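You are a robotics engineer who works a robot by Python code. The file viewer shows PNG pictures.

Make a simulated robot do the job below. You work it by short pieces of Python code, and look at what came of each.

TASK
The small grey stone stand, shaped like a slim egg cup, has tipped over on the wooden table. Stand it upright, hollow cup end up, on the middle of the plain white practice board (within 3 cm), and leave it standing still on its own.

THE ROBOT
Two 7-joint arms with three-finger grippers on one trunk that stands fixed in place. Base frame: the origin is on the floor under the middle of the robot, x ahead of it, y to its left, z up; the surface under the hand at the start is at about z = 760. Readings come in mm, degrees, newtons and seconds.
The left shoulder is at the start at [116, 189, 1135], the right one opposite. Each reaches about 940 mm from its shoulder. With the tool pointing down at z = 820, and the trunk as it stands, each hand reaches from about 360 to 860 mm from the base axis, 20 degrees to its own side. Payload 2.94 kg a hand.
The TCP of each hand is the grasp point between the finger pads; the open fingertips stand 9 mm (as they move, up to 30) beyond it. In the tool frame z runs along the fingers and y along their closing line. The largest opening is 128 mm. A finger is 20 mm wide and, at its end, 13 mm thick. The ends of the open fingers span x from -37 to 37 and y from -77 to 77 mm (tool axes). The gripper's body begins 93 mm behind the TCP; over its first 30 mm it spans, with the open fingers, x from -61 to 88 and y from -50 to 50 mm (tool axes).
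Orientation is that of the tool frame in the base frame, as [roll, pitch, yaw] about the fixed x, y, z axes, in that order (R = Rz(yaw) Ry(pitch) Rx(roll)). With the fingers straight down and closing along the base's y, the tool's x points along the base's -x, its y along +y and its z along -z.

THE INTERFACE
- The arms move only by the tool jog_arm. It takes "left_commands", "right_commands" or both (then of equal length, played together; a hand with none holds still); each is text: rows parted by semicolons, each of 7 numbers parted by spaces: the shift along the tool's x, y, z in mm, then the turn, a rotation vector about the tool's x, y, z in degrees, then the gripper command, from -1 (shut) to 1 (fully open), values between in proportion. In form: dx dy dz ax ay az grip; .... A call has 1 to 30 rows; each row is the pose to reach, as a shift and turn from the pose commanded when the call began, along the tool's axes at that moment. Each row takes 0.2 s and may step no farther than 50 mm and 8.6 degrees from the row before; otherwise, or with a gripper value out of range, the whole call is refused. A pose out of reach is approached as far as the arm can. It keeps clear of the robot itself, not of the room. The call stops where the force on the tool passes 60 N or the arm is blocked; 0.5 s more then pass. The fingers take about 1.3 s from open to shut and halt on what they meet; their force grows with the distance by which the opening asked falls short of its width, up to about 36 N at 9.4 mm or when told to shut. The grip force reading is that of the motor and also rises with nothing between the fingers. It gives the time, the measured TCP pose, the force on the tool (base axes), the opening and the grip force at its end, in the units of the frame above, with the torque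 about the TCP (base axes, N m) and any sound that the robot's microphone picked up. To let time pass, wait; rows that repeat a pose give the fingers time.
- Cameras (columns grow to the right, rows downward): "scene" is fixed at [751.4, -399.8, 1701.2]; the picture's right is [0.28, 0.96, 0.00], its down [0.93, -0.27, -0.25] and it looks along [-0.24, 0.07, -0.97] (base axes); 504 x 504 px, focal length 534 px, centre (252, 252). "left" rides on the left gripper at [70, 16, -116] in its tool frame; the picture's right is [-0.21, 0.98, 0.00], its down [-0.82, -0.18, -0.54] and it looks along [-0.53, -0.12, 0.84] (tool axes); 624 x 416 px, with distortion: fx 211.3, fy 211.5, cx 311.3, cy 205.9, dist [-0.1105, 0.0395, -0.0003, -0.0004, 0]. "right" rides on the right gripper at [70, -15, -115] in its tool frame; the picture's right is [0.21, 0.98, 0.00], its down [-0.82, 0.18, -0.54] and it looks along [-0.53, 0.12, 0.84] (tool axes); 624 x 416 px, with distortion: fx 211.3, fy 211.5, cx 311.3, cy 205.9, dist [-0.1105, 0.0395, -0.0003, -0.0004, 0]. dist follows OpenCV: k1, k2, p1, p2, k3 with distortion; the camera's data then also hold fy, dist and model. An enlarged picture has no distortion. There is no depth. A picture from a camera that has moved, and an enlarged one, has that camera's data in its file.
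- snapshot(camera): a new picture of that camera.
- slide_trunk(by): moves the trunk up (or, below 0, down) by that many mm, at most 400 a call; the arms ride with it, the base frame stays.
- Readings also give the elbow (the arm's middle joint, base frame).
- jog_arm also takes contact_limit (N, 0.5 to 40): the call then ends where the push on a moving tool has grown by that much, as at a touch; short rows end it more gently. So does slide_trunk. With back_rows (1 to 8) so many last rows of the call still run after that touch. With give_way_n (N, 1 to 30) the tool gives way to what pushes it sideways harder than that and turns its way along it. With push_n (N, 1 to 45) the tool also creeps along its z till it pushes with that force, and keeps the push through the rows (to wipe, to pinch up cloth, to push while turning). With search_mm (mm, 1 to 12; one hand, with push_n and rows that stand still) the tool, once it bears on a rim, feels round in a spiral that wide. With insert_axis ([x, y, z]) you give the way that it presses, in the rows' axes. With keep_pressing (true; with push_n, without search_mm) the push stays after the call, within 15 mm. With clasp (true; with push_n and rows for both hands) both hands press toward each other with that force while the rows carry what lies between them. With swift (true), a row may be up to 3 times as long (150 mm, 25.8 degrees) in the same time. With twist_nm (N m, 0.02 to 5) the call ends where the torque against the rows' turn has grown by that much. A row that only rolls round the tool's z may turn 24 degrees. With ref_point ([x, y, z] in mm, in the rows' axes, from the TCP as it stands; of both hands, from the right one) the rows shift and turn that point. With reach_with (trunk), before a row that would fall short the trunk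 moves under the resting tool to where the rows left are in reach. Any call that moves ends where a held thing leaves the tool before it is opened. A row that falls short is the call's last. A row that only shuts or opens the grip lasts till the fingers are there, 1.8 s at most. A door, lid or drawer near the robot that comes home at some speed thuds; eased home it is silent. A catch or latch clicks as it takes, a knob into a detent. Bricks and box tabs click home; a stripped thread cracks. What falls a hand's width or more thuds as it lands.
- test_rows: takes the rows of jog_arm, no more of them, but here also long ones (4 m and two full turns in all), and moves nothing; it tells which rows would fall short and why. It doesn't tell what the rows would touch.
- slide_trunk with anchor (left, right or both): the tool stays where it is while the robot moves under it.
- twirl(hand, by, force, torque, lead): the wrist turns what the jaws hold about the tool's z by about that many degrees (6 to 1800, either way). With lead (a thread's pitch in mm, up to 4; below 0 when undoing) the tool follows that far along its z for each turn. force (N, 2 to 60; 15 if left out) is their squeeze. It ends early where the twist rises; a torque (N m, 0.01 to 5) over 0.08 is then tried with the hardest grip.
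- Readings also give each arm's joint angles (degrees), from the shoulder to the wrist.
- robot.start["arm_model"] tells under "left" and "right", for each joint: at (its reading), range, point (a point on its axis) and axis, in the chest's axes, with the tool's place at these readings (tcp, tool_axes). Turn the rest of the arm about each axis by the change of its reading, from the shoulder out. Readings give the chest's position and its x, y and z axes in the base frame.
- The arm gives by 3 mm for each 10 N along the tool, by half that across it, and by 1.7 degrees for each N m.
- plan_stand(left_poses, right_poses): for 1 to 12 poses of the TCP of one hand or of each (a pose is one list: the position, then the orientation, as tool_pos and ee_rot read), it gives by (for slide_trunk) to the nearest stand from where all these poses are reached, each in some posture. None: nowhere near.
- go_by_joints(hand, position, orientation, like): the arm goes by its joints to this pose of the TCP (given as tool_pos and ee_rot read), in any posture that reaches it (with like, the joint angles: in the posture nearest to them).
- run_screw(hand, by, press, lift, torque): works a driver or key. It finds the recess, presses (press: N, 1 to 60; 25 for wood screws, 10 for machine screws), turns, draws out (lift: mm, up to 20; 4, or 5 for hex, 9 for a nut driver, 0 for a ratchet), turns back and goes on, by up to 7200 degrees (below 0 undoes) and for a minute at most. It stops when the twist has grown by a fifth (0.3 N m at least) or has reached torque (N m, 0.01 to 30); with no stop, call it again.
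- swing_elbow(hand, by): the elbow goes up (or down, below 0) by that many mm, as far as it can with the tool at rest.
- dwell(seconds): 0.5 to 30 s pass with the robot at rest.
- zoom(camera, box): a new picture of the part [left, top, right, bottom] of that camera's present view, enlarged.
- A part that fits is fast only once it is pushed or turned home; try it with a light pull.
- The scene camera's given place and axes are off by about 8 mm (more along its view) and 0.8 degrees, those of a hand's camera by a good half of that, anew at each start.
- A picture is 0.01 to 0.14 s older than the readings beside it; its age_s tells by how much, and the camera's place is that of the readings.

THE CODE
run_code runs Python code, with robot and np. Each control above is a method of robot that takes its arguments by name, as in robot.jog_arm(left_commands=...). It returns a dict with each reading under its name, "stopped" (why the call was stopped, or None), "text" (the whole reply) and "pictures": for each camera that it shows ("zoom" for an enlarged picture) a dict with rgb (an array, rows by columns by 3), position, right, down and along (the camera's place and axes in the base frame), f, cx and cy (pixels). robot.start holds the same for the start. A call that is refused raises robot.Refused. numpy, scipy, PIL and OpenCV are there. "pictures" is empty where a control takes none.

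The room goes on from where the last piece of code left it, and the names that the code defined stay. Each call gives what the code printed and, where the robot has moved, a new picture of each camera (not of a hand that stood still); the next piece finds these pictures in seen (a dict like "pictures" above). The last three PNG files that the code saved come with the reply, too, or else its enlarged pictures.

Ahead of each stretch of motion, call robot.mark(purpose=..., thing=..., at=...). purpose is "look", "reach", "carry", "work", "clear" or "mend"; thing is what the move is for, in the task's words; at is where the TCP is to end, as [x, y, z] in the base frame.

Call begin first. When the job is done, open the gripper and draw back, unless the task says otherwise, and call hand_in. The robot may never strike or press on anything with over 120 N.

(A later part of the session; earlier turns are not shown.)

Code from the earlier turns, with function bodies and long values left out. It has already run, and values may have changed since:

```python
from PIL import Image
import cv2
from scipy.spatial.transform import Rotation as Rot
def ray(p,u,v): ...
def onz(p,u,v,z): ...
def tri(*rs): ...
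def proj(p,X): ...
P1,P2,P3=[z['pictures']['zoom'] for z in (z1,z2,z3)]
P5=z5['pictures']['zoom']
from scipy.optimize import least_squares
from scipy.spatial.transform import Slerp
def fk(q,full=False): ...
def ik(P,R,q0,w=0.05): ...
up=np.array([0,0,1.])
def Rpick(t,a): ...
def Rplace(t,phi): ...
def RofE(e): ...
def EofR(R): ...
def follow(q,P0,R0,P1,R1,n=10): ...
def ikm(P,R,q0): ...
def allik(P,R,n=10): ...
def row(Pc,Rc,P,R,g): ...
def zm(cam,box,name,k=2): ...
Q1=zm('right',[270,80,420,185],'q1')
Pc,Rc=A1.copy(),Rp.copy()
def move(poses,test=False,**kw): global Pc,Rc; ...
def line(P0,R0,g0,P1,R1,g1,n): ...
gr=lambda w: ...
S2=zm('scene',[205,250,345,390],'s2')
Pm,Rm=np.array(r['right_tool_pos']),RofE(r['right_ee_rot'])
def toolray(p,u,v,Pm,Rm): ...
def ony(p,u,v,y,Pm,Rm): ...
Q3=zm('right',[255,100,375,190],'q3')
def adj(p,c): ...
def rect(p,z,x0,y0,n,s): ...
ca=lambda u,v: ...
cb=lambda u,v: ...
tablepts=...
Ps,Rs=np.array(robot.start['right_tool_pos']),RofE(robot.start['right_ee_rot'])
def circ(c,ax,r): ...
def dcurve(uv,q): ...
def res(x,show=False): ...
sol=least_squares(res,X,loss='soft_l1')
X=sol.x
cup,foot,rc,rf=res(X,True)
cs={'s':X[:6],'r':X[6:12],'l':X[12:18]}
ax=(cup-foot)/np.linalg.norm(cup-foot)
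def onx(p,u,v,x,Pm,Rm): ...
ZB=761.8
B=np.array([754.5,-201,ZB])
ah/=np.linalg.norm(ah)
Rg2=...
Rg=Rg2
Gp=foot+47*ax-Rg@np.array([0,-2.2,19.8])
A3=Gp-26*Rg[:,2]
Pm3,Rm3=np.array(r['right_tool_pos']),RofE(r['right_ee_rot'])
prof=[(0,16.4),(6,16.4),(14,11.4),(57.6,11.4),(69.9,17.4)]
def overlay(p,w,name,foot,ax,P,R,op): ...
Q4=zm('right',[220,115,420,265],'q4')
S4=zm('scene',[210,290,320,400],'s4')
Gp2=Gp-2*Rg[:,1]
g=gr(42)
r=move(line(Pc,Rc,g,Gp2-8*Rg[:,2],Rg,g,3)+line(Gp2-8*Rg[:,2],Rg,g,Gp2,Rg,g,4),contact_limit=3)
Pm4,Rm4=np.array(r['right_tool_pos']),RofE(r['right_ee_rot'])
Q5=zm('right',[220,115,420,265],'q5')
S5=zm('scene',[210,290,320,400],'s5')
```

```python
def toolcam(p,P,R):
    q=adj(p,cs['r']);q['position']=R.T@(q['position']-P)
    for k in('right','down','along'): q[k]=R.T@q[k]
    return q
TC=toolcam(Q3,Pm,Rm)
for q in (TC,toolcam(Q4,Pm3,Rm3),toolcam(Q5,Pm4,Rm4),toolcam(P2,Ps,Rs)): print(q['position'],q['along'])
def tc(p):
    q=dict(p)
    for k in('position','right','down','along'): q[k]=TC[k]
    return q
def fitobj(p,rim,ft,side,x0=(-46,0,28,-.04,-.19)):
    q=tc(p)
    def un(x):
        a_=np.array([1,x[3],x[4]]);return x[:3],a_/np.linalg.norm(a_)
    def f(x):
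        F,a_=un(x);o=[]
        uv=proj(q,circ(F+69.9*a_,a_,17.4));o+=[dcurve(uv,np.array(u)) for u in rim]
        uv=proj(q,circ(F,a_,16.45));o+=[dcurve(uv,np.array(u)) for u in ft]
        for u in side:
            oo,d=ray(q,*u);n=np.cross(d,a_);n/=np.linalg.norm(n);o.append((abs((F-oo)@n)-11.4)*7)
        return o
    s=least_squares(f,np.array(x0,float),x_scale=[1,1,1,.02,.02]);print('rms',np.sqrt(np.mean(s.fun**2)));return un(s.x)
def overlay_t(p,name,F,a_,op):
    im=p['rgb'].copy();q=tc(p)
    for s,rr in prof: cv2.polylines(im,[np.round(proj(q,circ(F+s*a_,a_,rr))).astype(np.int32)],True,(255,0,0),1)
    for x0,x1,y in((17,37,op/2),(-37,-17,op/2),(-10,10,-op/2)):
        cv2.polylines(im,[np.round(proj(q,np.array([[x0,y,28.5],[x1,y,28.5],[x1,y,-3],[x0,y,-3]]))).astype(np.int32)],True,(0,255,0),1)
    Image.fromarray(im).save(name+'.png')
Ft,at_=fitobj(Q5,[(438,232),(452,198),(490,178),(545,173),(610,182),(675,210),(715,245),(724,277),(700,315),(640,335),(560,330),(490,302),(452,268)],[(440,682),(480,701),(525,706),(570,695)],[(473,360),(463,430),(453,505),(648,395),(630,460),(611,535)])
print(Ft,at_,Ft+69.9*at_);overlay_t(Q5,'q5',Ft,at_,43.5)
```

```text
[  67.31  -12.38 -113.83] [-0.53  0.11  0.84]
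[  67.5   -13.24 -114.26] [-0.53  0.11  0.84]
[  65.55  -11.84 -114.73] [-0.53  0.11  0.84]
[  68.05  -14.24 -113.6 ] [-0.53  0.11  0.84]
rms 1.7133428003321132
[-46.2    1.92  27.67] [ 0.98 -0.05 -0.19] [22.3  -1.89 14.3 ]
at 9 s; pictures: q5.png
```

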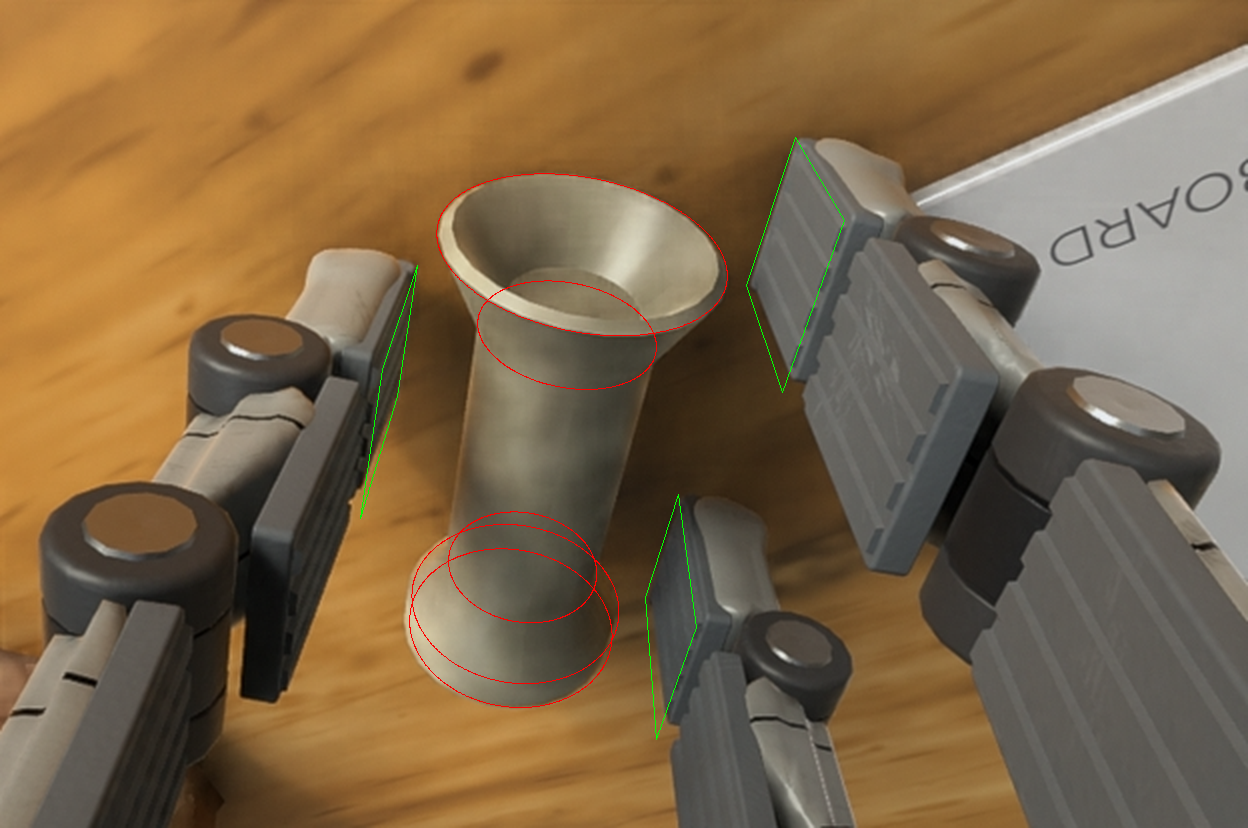

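```python
r=move([(Pc,Rc,gr(w)) for w in (32,22)])
Q6=zm('right',[220,115,420,265],'q6');S6=zm('scene',[210,290,320,400],'s6')
```

```text
stopped None
clock: 9.8
right_tool_pos: [669.8, -356.2, 795.3]
right_ee_rot: [179.7, 10.1, 137.7]
right_wrist_force: [0.8, 0.2, 0.5]
right_mean force: [0.18, 0.39, 1.27]
right_moment: [0.05, -0.04, 0.03]
right_opening: 30.7
right_grasp_force: 28.3
right_joint angles: [82.7, 74.6, -53.2, 86.7, 72.9, -80.6, 74.7]
right_elbow: [336.2, -473.9, 1071.3]
right joints allow a turn about the tool's z of: [100.0, -220.0]
trunk travel left (down, up): [-336.0, 211.0]
chest position: [67.0, 0.0, 1130.5]
chest axes: [[0.8408, 0.0, -0.5414], [0.0, 1.0, -0.0001], [0.5414, 0.0001, 0.8408]]
at 10 s; pictures: scene, right, q6.png, s6.png
```

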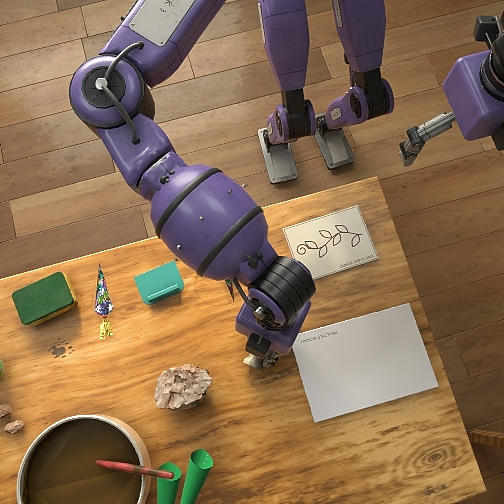

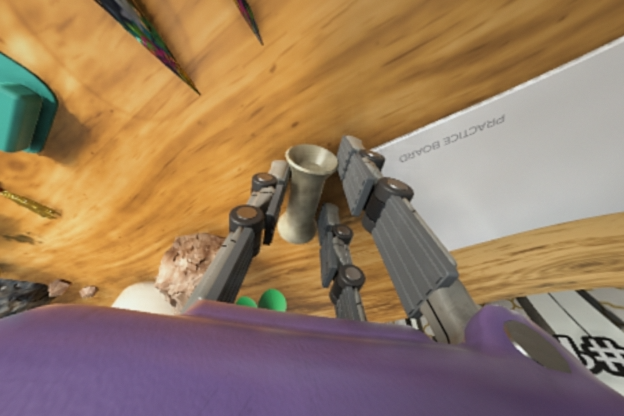

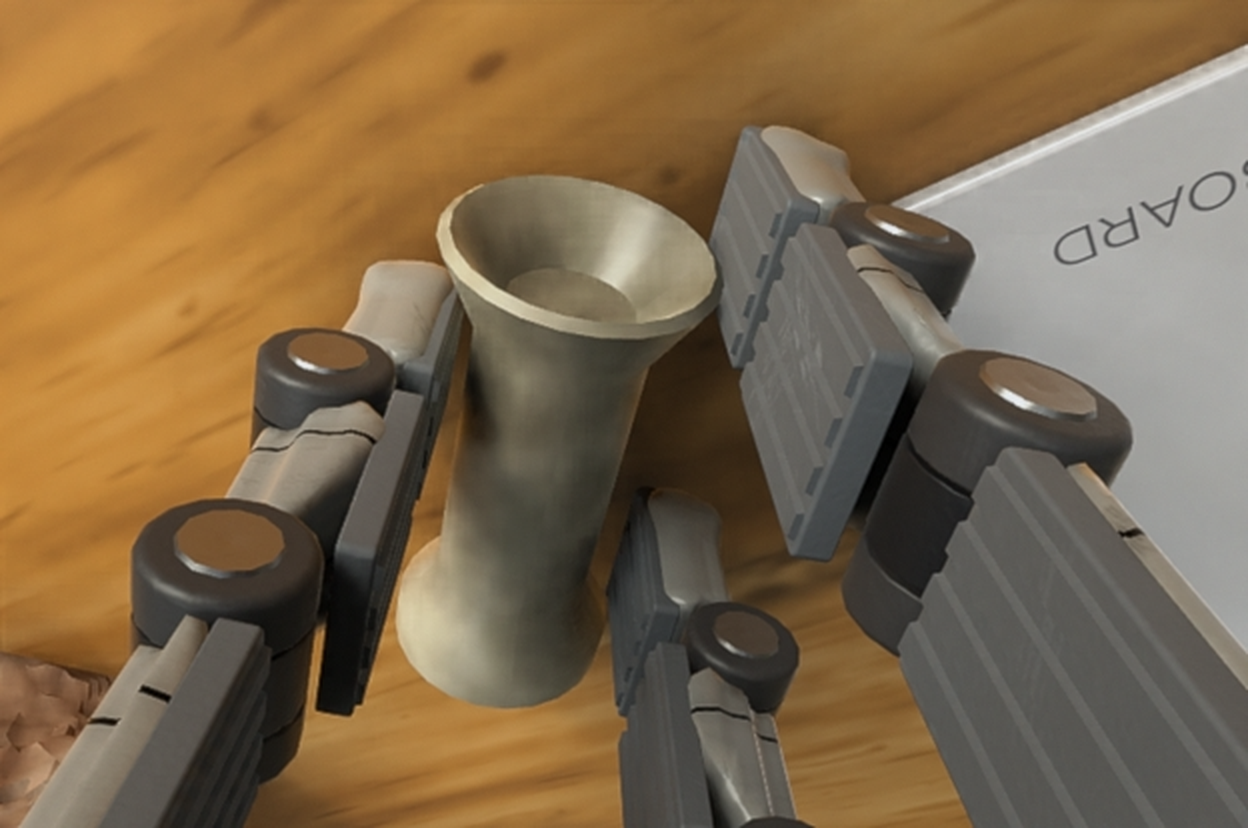

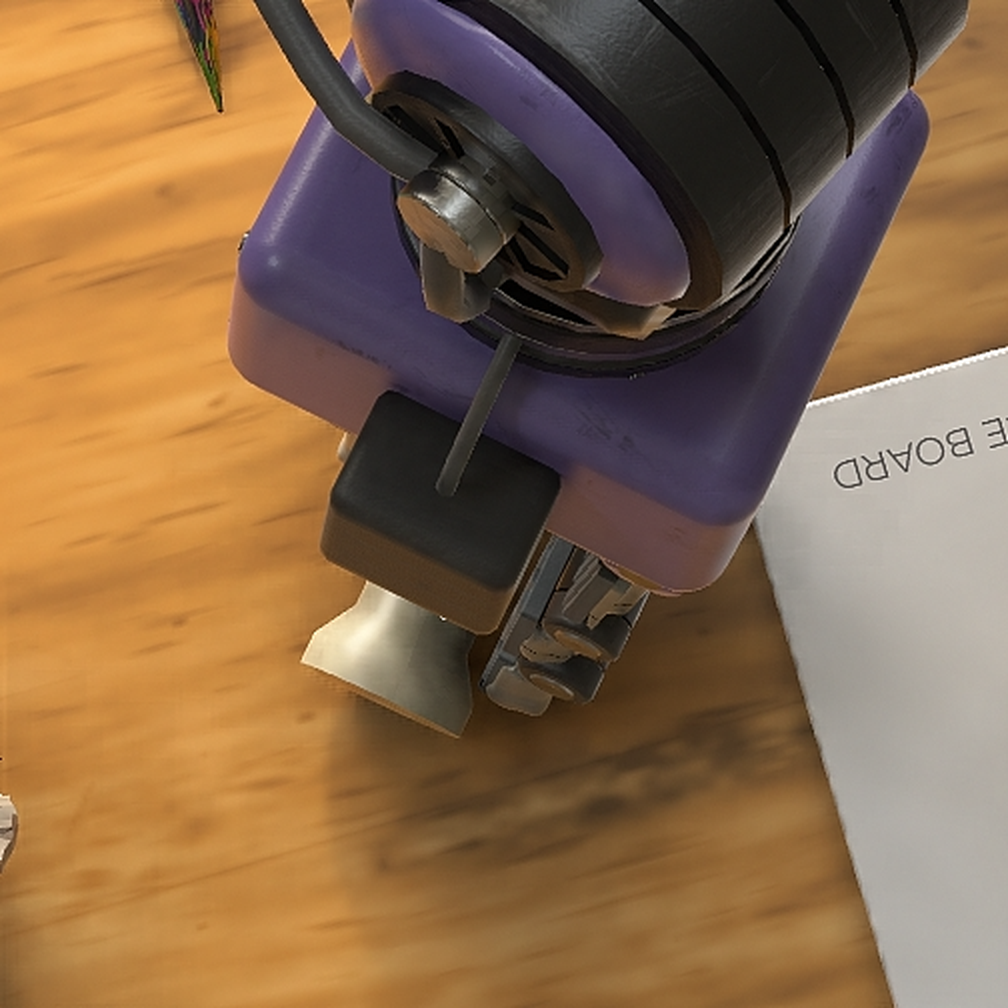

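```python
gh=gr(22)
robot.mark(purpose='carry',thing='small grey stone stand',at=(B+[0,0,47]-20*Rplace(11,40)[:,2]).tolist())
r=move([(Pc+np.array(d),Rc,gh) for d in ([0,0,4],[0,0,14],[1,3,30],[3,7,45])])
Q7=zm('right',[220,115,420,265],'q7');S7=zm('scene',[210,290,320,400],'s7')
```

```text
stopped None
clock: 11.0
right_tool_pos: [673.4, -350.3, 841.3]
right_ee_rot: [179.7, 10.0, 137.7]
right_wrist_force: [0.0, -0.5, -1.5]
right_moment: [0.0, 0.02, 0.02]
right_opening: 30.7
right_grasp_force: 28.3
right_joint angles: [85.9, 75.7, -51.4, 88.0, 74.7, -85.6, 74.9]
right_elbow: [339.2, -476.8, 1085.2]
right joints allow a turn about the tool's z of: [100.0, -140.0]
trunk travel left (down, up): [-336.0, 211.0]
chest position: [67.0, 0.0, 1130.5]
chest axes: [[0.8408, -0.0001, -0.5413], [0.0, 1.0, -0.0001], [0.5413, 0.0001, 0.8408]]
at 11 s; pictures: scene, right, q7.png, s7.png
```

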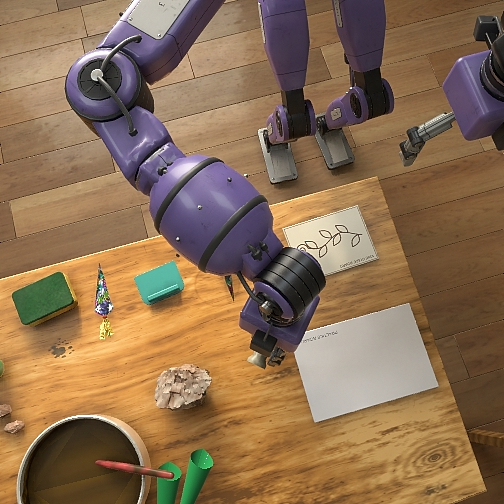

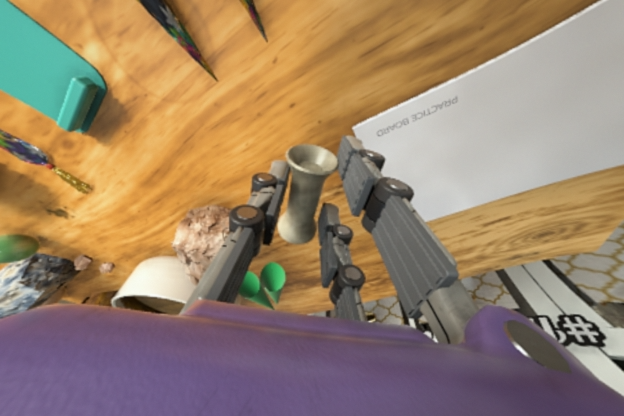

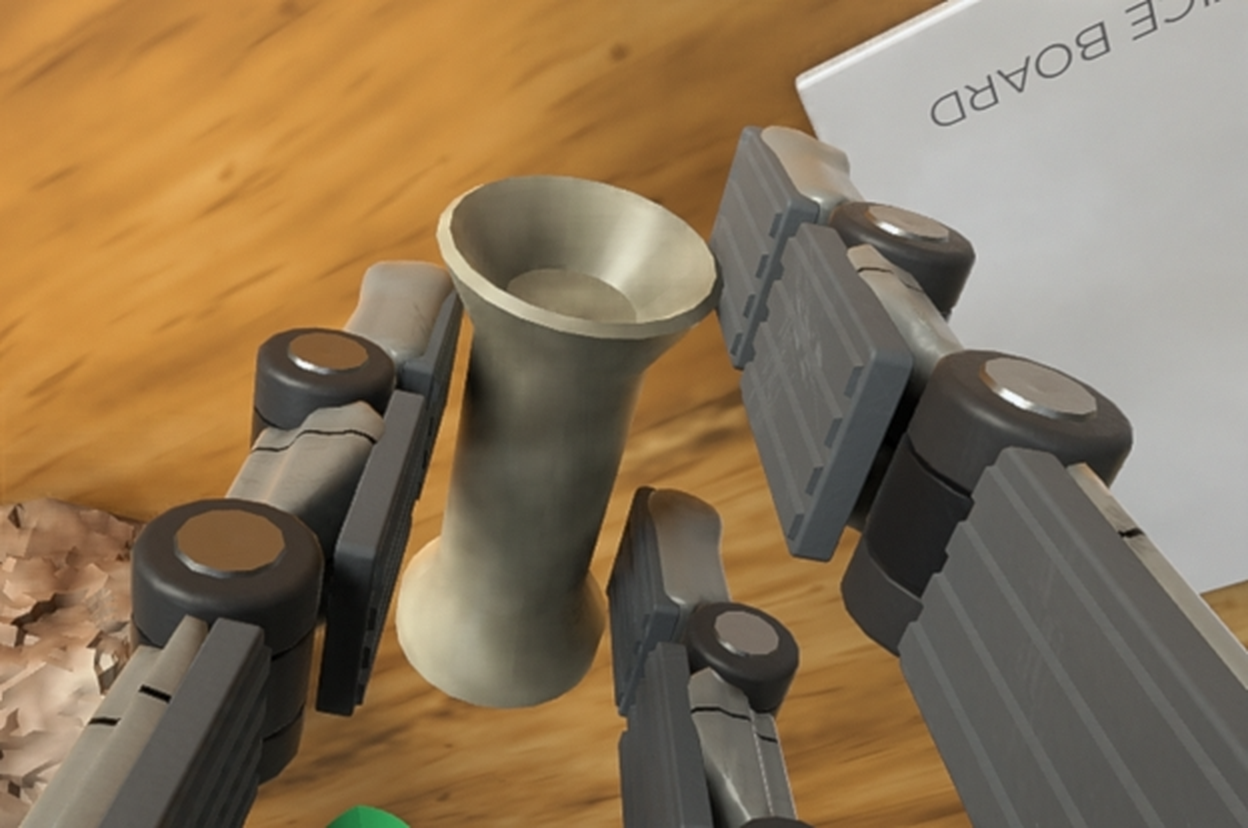

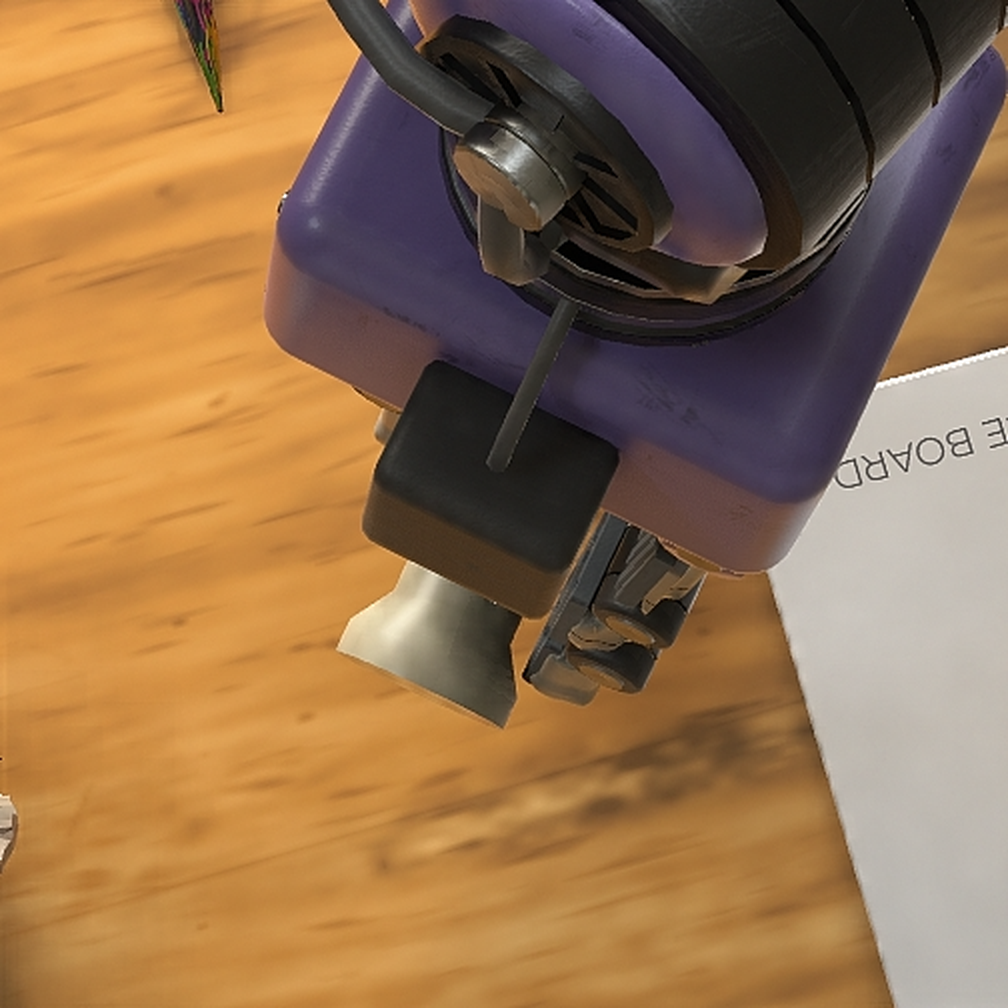

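```python
Ft,at_=fitobj(Q7,[(437,234),(450,202),(490,180),(545,176),(610,186),(670,213),(708,245),(720,278),(698,317),(635,338),(560,333),(490,305),(450,268)],[(432,682),(472,701),(517,707),(562,696)],[(470,355),(459,430),(446,505),(638,385),(615,462),(597,535)])
print(Ft,at_,Ft+69.9*at_,np.degrees(np.arcsin(at_[1:])));overlay_t(Q7,'q7',Ft,at_,30.7)
def Rup(at_,phi):
    zt=np.array([0,0,1.]);h=zt-(zt@at_)*at_;h/=np.linalg.norm(h)
    H=np.array([np.cos(np.radians(phi)),np.sin(np.radians(phi)),0])
    return np.c_[up,H,np.cross(up,H)]@np.c_[at_,h,np.cross(at_,h)].T
body=np.array([[x,y,z] for x in(-61,) for y in(-16,16) for z in(-105,-158)]+[[x,y,z] for x in(-45,45) for y in(-52,52) for z in(-93,-180)]+[[90,-30,-105],[90,0,-135],[-38,15,29],[-38,28,29],[-41,30,-5]])
for phi in (30,40,50):
    Rq=Rup(at_,phi);Pq=B-Rq@Ft
    print(phi,Pq,EofR(Rq),(Pq+body@Rq.T)[:,2]-ZB)
    n=20;sl=Slerp([0,1],Rot.from_matrix([Rc,Rq]));path=[]
    for k in range(1,n+1):
        u=k/n;s=0.6*u+0.4*(3*u*u-2*u**3)
        path.append((Pc+(Pq+[0,0,35]-Pc)*s+up*30*np.sin(np.pi*s),sl(min(s,1)).as_matrix(),gh))
    q=np.array(r['right_joint angles'])
    for i,(P,R,_) in enumerate(path+[(Pq,Rq,gh)]):
        q,e=ik(P,R,q)
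        if i%5==0: pts=fk(q,True)[2];print('  ',q.round(),pts[3].round(),pts[5].round(),round((P+body@R.T)[:,2].min()-ZB))
    print(move(path+[(Pq,Rq,gh),(Pq-60*Rq[:,2],Rq,gh),(Pq-100*Rq[:,2]+up*100,Rq,gh)],test=True))
T1=zm('right',[0,0,200,150],'t1')
Z0=robot.start['pictures']
print('teal',[tri(ray(adj(Z0['scene'],cs['s']),*u),ray(adj(P5,cs['r']),*v))[0] for u,v in(((135,274),(38,34)),((175,262),(136,40)),((183,290),(128,105)))])
print('cones',[onz(adj(Z0['scene'],cs['s']),*u,770) for u in((233,300),(217,230),(261,293),(249,222))],'rock',onz(adj(Z0['scene'],cs['s']),183,387,785))
```

```text
rms 1.552478848480656
[-47.19   0.09  28.42] [ 0.98 -0.03 -0.19] [21.45 -2.11 15.41] [ -1.81 -10.73]
30 [ 738.63 -211.8   813.44] [-170.39  -79.12   20.22] [ 11.78  21.65  10.77  20.64  26.39  42.59  23.12  39.31 114.78 130.97
 111.5  127.69 160.51 165.15   8.45   8.04  11.36]
   [ 86.  75. -50.  87.  77. -85.  76.] [ 341. -475. 1087.] [ 646. -330. 1079.] 59
   [ 79.  77. -41.  83.  93. -75.  89.] [ 323. -487. 1078.] [ 643. -380. 1088.] 73
   [ 64.  77. -30.  87. 107. -51. 107.] [ 283. -506. 1046.] [ 606. -409. 1039.] 75
   [ 52.  72. -27.  95. 107. -19. 129.] [ 251. -507.  996.] [ 559. -377.  948.] 57
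   [ 54.  68. -41.  94. 106.   8. 142.] [ 260. -489.  968.] [ 536. -329.  858.] 8
every row is in reach
40 [ 740.74 -214.39  813.44] [-170.39  -79.12   30.22] [ 11.78  21.65  10.77  20.64  26.39  42.59  23.12  39.31 114.78 130.97
 111.5  127.69 160.51 165.15   8.45   8.04  11.36]
   [ 86.  75. -50.  86.  77. -85.  76.] [ 342. -474. 1086.] [ 647. -330. 1079.] 59
   [ 81.  75. -41.  81.  94. -78.  86.] [ 331. -481. 1076.] [ 653. -382. 1089.] 72
   [ 68.  75. -30.  81. 110. -60. 100.] [ 299. -495. 1041.] [ 628. -421. 1042.] 73
   [ 53.  68. -21.  87. 119. -34. 112.] [ 261. -492.  975.] [ 586. -403.  951.] 57
   [ 46.  54. -17.  86. 122. -22. 110.] [ 238. -453.  897.] [ 562. -365.  858.] 8
every row is in reach
50 [ 743.28 -216.58  813.44] [-170.39  -79.12   40.22] [ 11.78  21.65  10.77  20.64  26.39  42.59  23.12  39.31 114.78 130.97
 111.5  127.69 160.51 165.15   8.45   8.04  11.36]
   [ 86.  75. -50.  86.  77. -85.  76.] [ 343. -473. 1086.] [ 648. -330. 1079.] 59
   [ 83.  74. -42.  78.  94. -81.  83.] [ 339. -474. 1075.] [ 664. -383. 1091.] 71
   [ 72.  72. -31.  74. 112. -68.  94.] [ 318. -481. 1038.] [ 651. -429. 1045.] 72
   [ 58.  65. -21.  78. 125. -48. 102.] [ 284. -477.  971.] [ 617. -425.  954.] 56
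   [ 51.  53. -15.  76. 130. -38.  99.] [ 261. -442.  900.] [ 593. -396.  858.] 8
every row is in reach
teal [array([ 493.44, -550.54,  768.45]), array([ 486.85, -474.87,  751.86]), array([ 542.54, -470.66,  757.71])]
cones [array([ 588.18, -391.06,  770.  ]), array([ 454.24, -384.67,  770.  ]), array([ 589.78, -339.47,  770.  ]), array([ 455.61, -323.61,  770.  ])] rock [ 710.34 -511.81  785.  ]
at 11 s; pictures: scene, q7.png, t1.png
```

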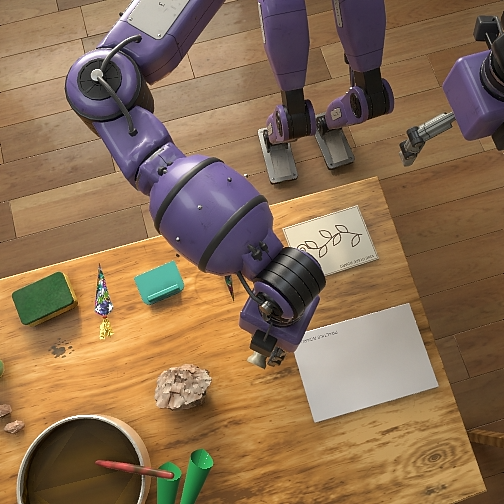

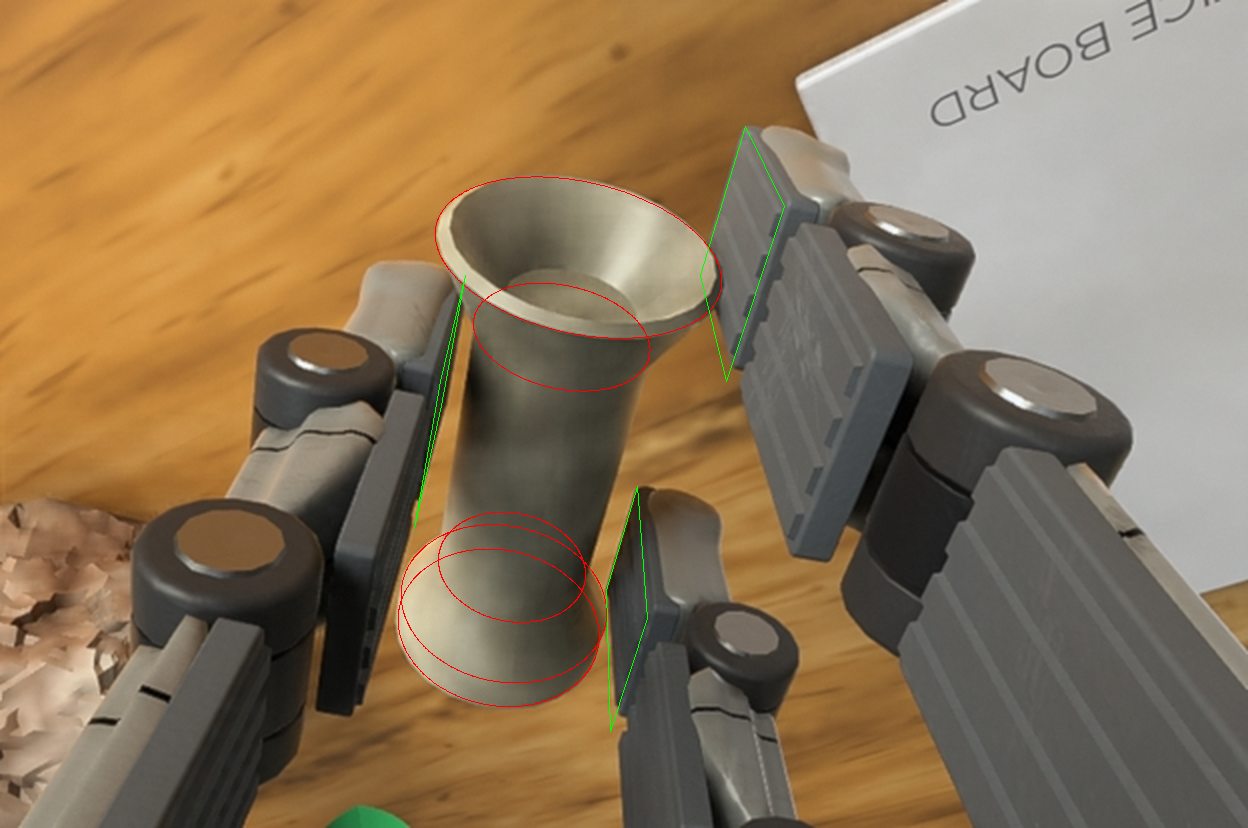

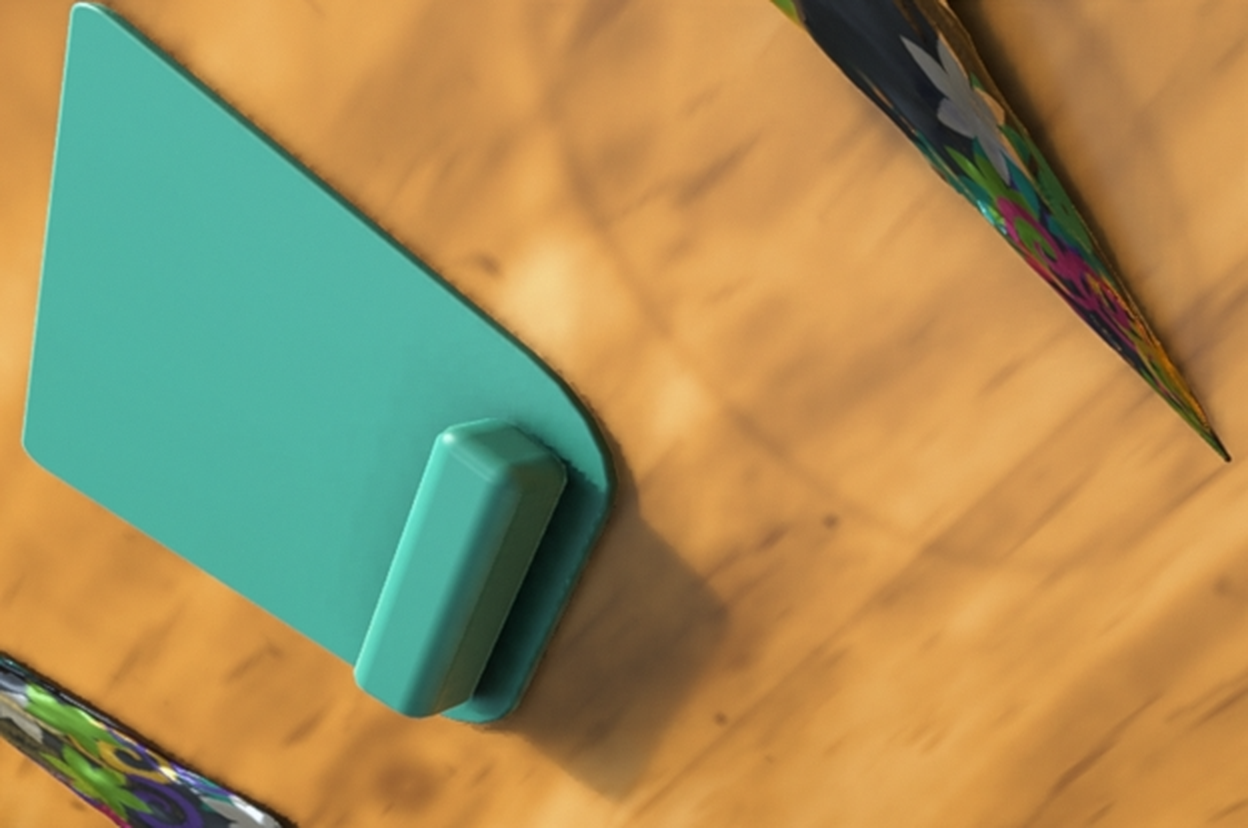

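```python
phi=45
Rq=Rup(at_,phi);Pq=B-Rq@Ft
n=20;sl=Slerp([0,1],Rot.from_matrix([Rc,Rq]));path=[]
for k in range(1,n+1):
    u=k/n;s=0.6*u+0.4*(3*u*u-2*u**3)
    path.append((Pc+(Pq+[0,0,28]-Pc)*s+up*30*np.sin(np.pi*s),sl(min(s,1)).as_matrix(),gh))
t=move(path+[(Pq,Rq,gh)],test=True);print(t)
assert 'every row' in t
robot.mark(purpose='carry',thing='small grey stone stand',at=Pq.tolist())
r=move(path)
Pm8,Rm8=np.array(r['right_tool_pos']),RofE(r['right_ee_rot'])
print(Rm8@at_,Pm8+Rm8@Ft)
Q8=zm('right',[220,115,420,265],'q8');overlay_t(Q8,'q8',Ft,at_,30.7)
S8=zm('scene',[310,310,410,410],'s8');overlay(S8,'s','s8',Pm8+Rm8@Ft,Rm8@at_,Pm8,Rm8,30.7)
L8=zm('left',[110,100,340,270],'l8')
```

```text
every row is in reach
stopped None
clock: 15.4
right_tool_pos: [743.0, -215.5, 843.6]
right_ee_rot: [-171.4, -79.2, 36.1]
right_wrist_force: [-0.4, -0.9, 3.3]
right_moment: [-0.03, -0.03, 0.05]
right_opening: 25.4
right_grasp_force: 10.6
right_joint angles: [49.3, 57.8, -17.2, 84.8, 127.8, -27.3, 107.7]
right_elbow: [251.5, -464.3, 916.8]
right joints allow a turn about the tool's z of: [90.0, -290.0]
trunk travel left (down, up): [-336.0, 211.0]
chest position: [66.8, -0.2, 1130.7]
chest axes: [[0.841, 0.0, -0.5411], [0.0, 1.0, 0.0001], [0.5411, -0.0001, 0.841]]
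[-0.  0.  1.] [ 755.72 -201.08  791.97]
at 15 s; pictures: scene, right, q8.png, s8.png, l8.png
```

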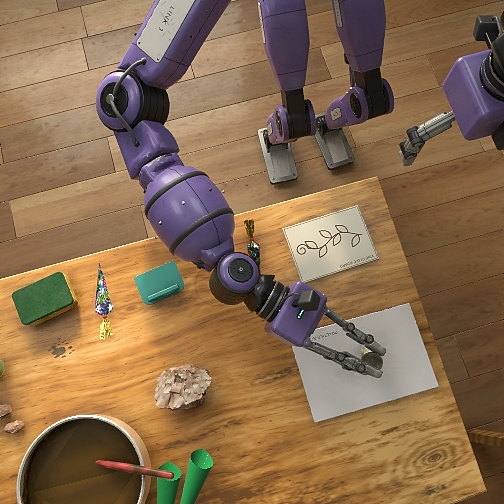

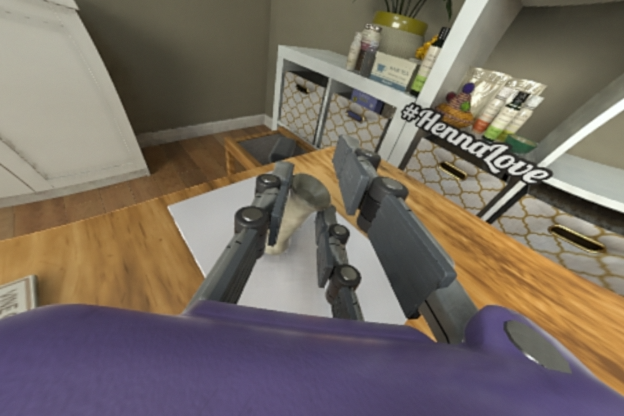

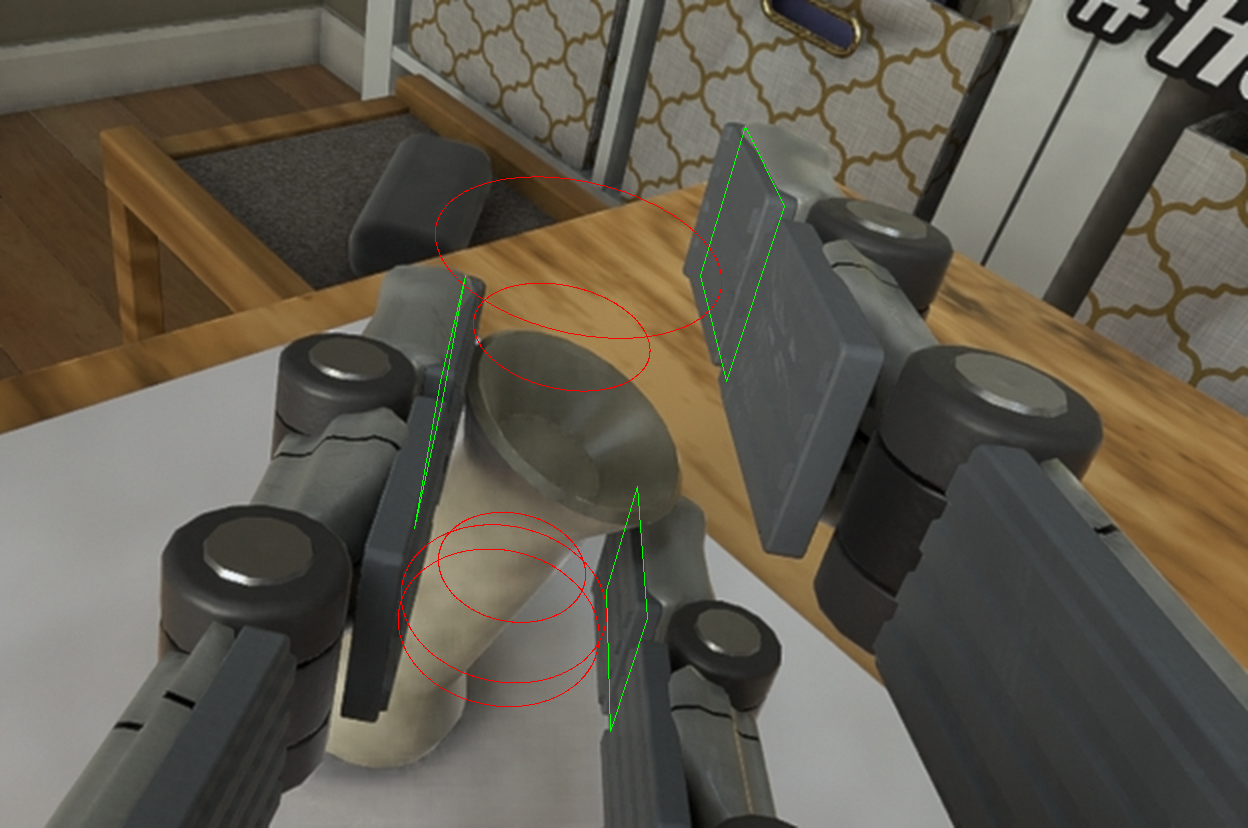

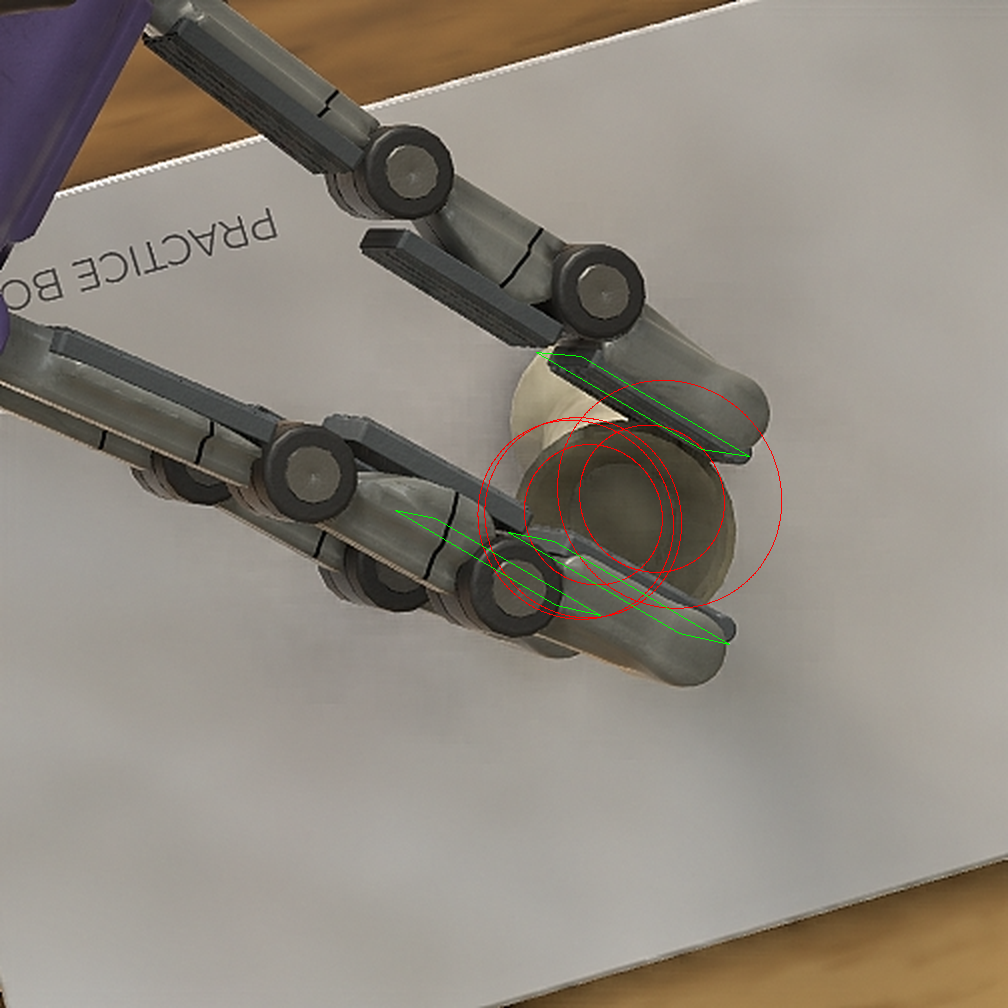

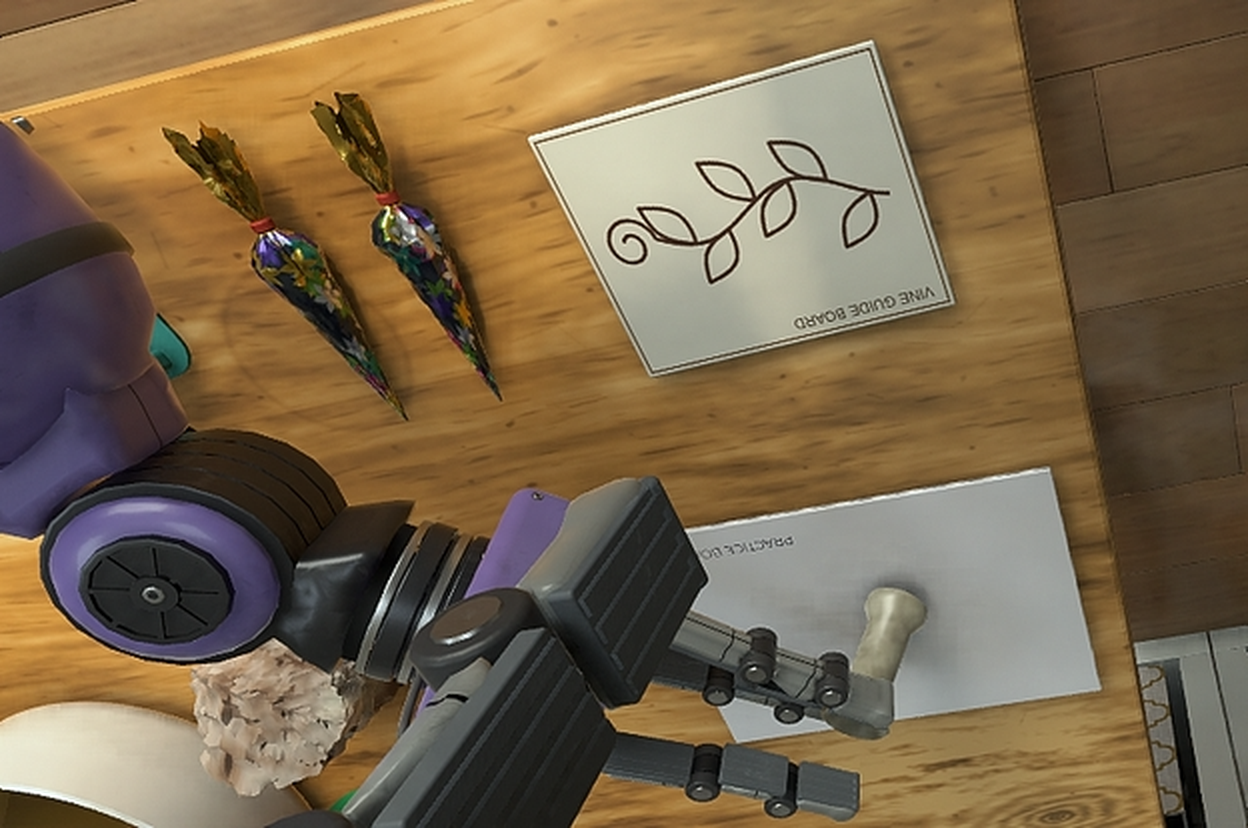

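```python
print(r['text'])
Q9=zm('right',[235,165,365,265],'q9')
L9=zm('left',[255,200,325,270],'l9')
S9=zm('scene',[330,320,414,404],'s9')
```

```text
clock: 15.4
left_tool_pos: [517.3, -50.4, 1057.1]
left_ee_rot: [-180.0, 0.0, 180.0]
left_wrist_force: [0.1, -0.4, -0.2]
left_moment: [0.02, 0.01, -0.01]
left_opening: 128.0
left_grasp_force: 0.2
left_joint angles: [117.5, 40.0, -48.3, 101.1, 95.1, -115.5, 88.1]
left_elbow: [476.5, 251.4, 1146.4]
right_tool_pos: [743.0, -215.5, 843.6]
right_ee_rot: [-171.4, -79.2, 36.1]
right_wrist_force: [-0.4, -0.9, 3.3]
right_moment: [-0.03, -0.03, 0.05]
right_opening: 25.4
right_grasp_force: 10.6
right_joint angles: [49.3, 57.8, -17.2, 84.8, 127.8, -27.3, 107.7]
right_elbow: [251.5, -464.3, 916.8]
right joints allow a turn about the tool's z of: [90.0, -290.0]
trunk travel left (down, up): [-336.0, 211.0]
chest position: [66.8, -0.2, 1130.7]
chest axes: [[0.841, 0.0, -0.5411], [0.0, 1.0, 0.0001], [0.5411, -0.0001, 0.841]]
at 15 s; pictures: q9.png, l9.png, s9.png
```

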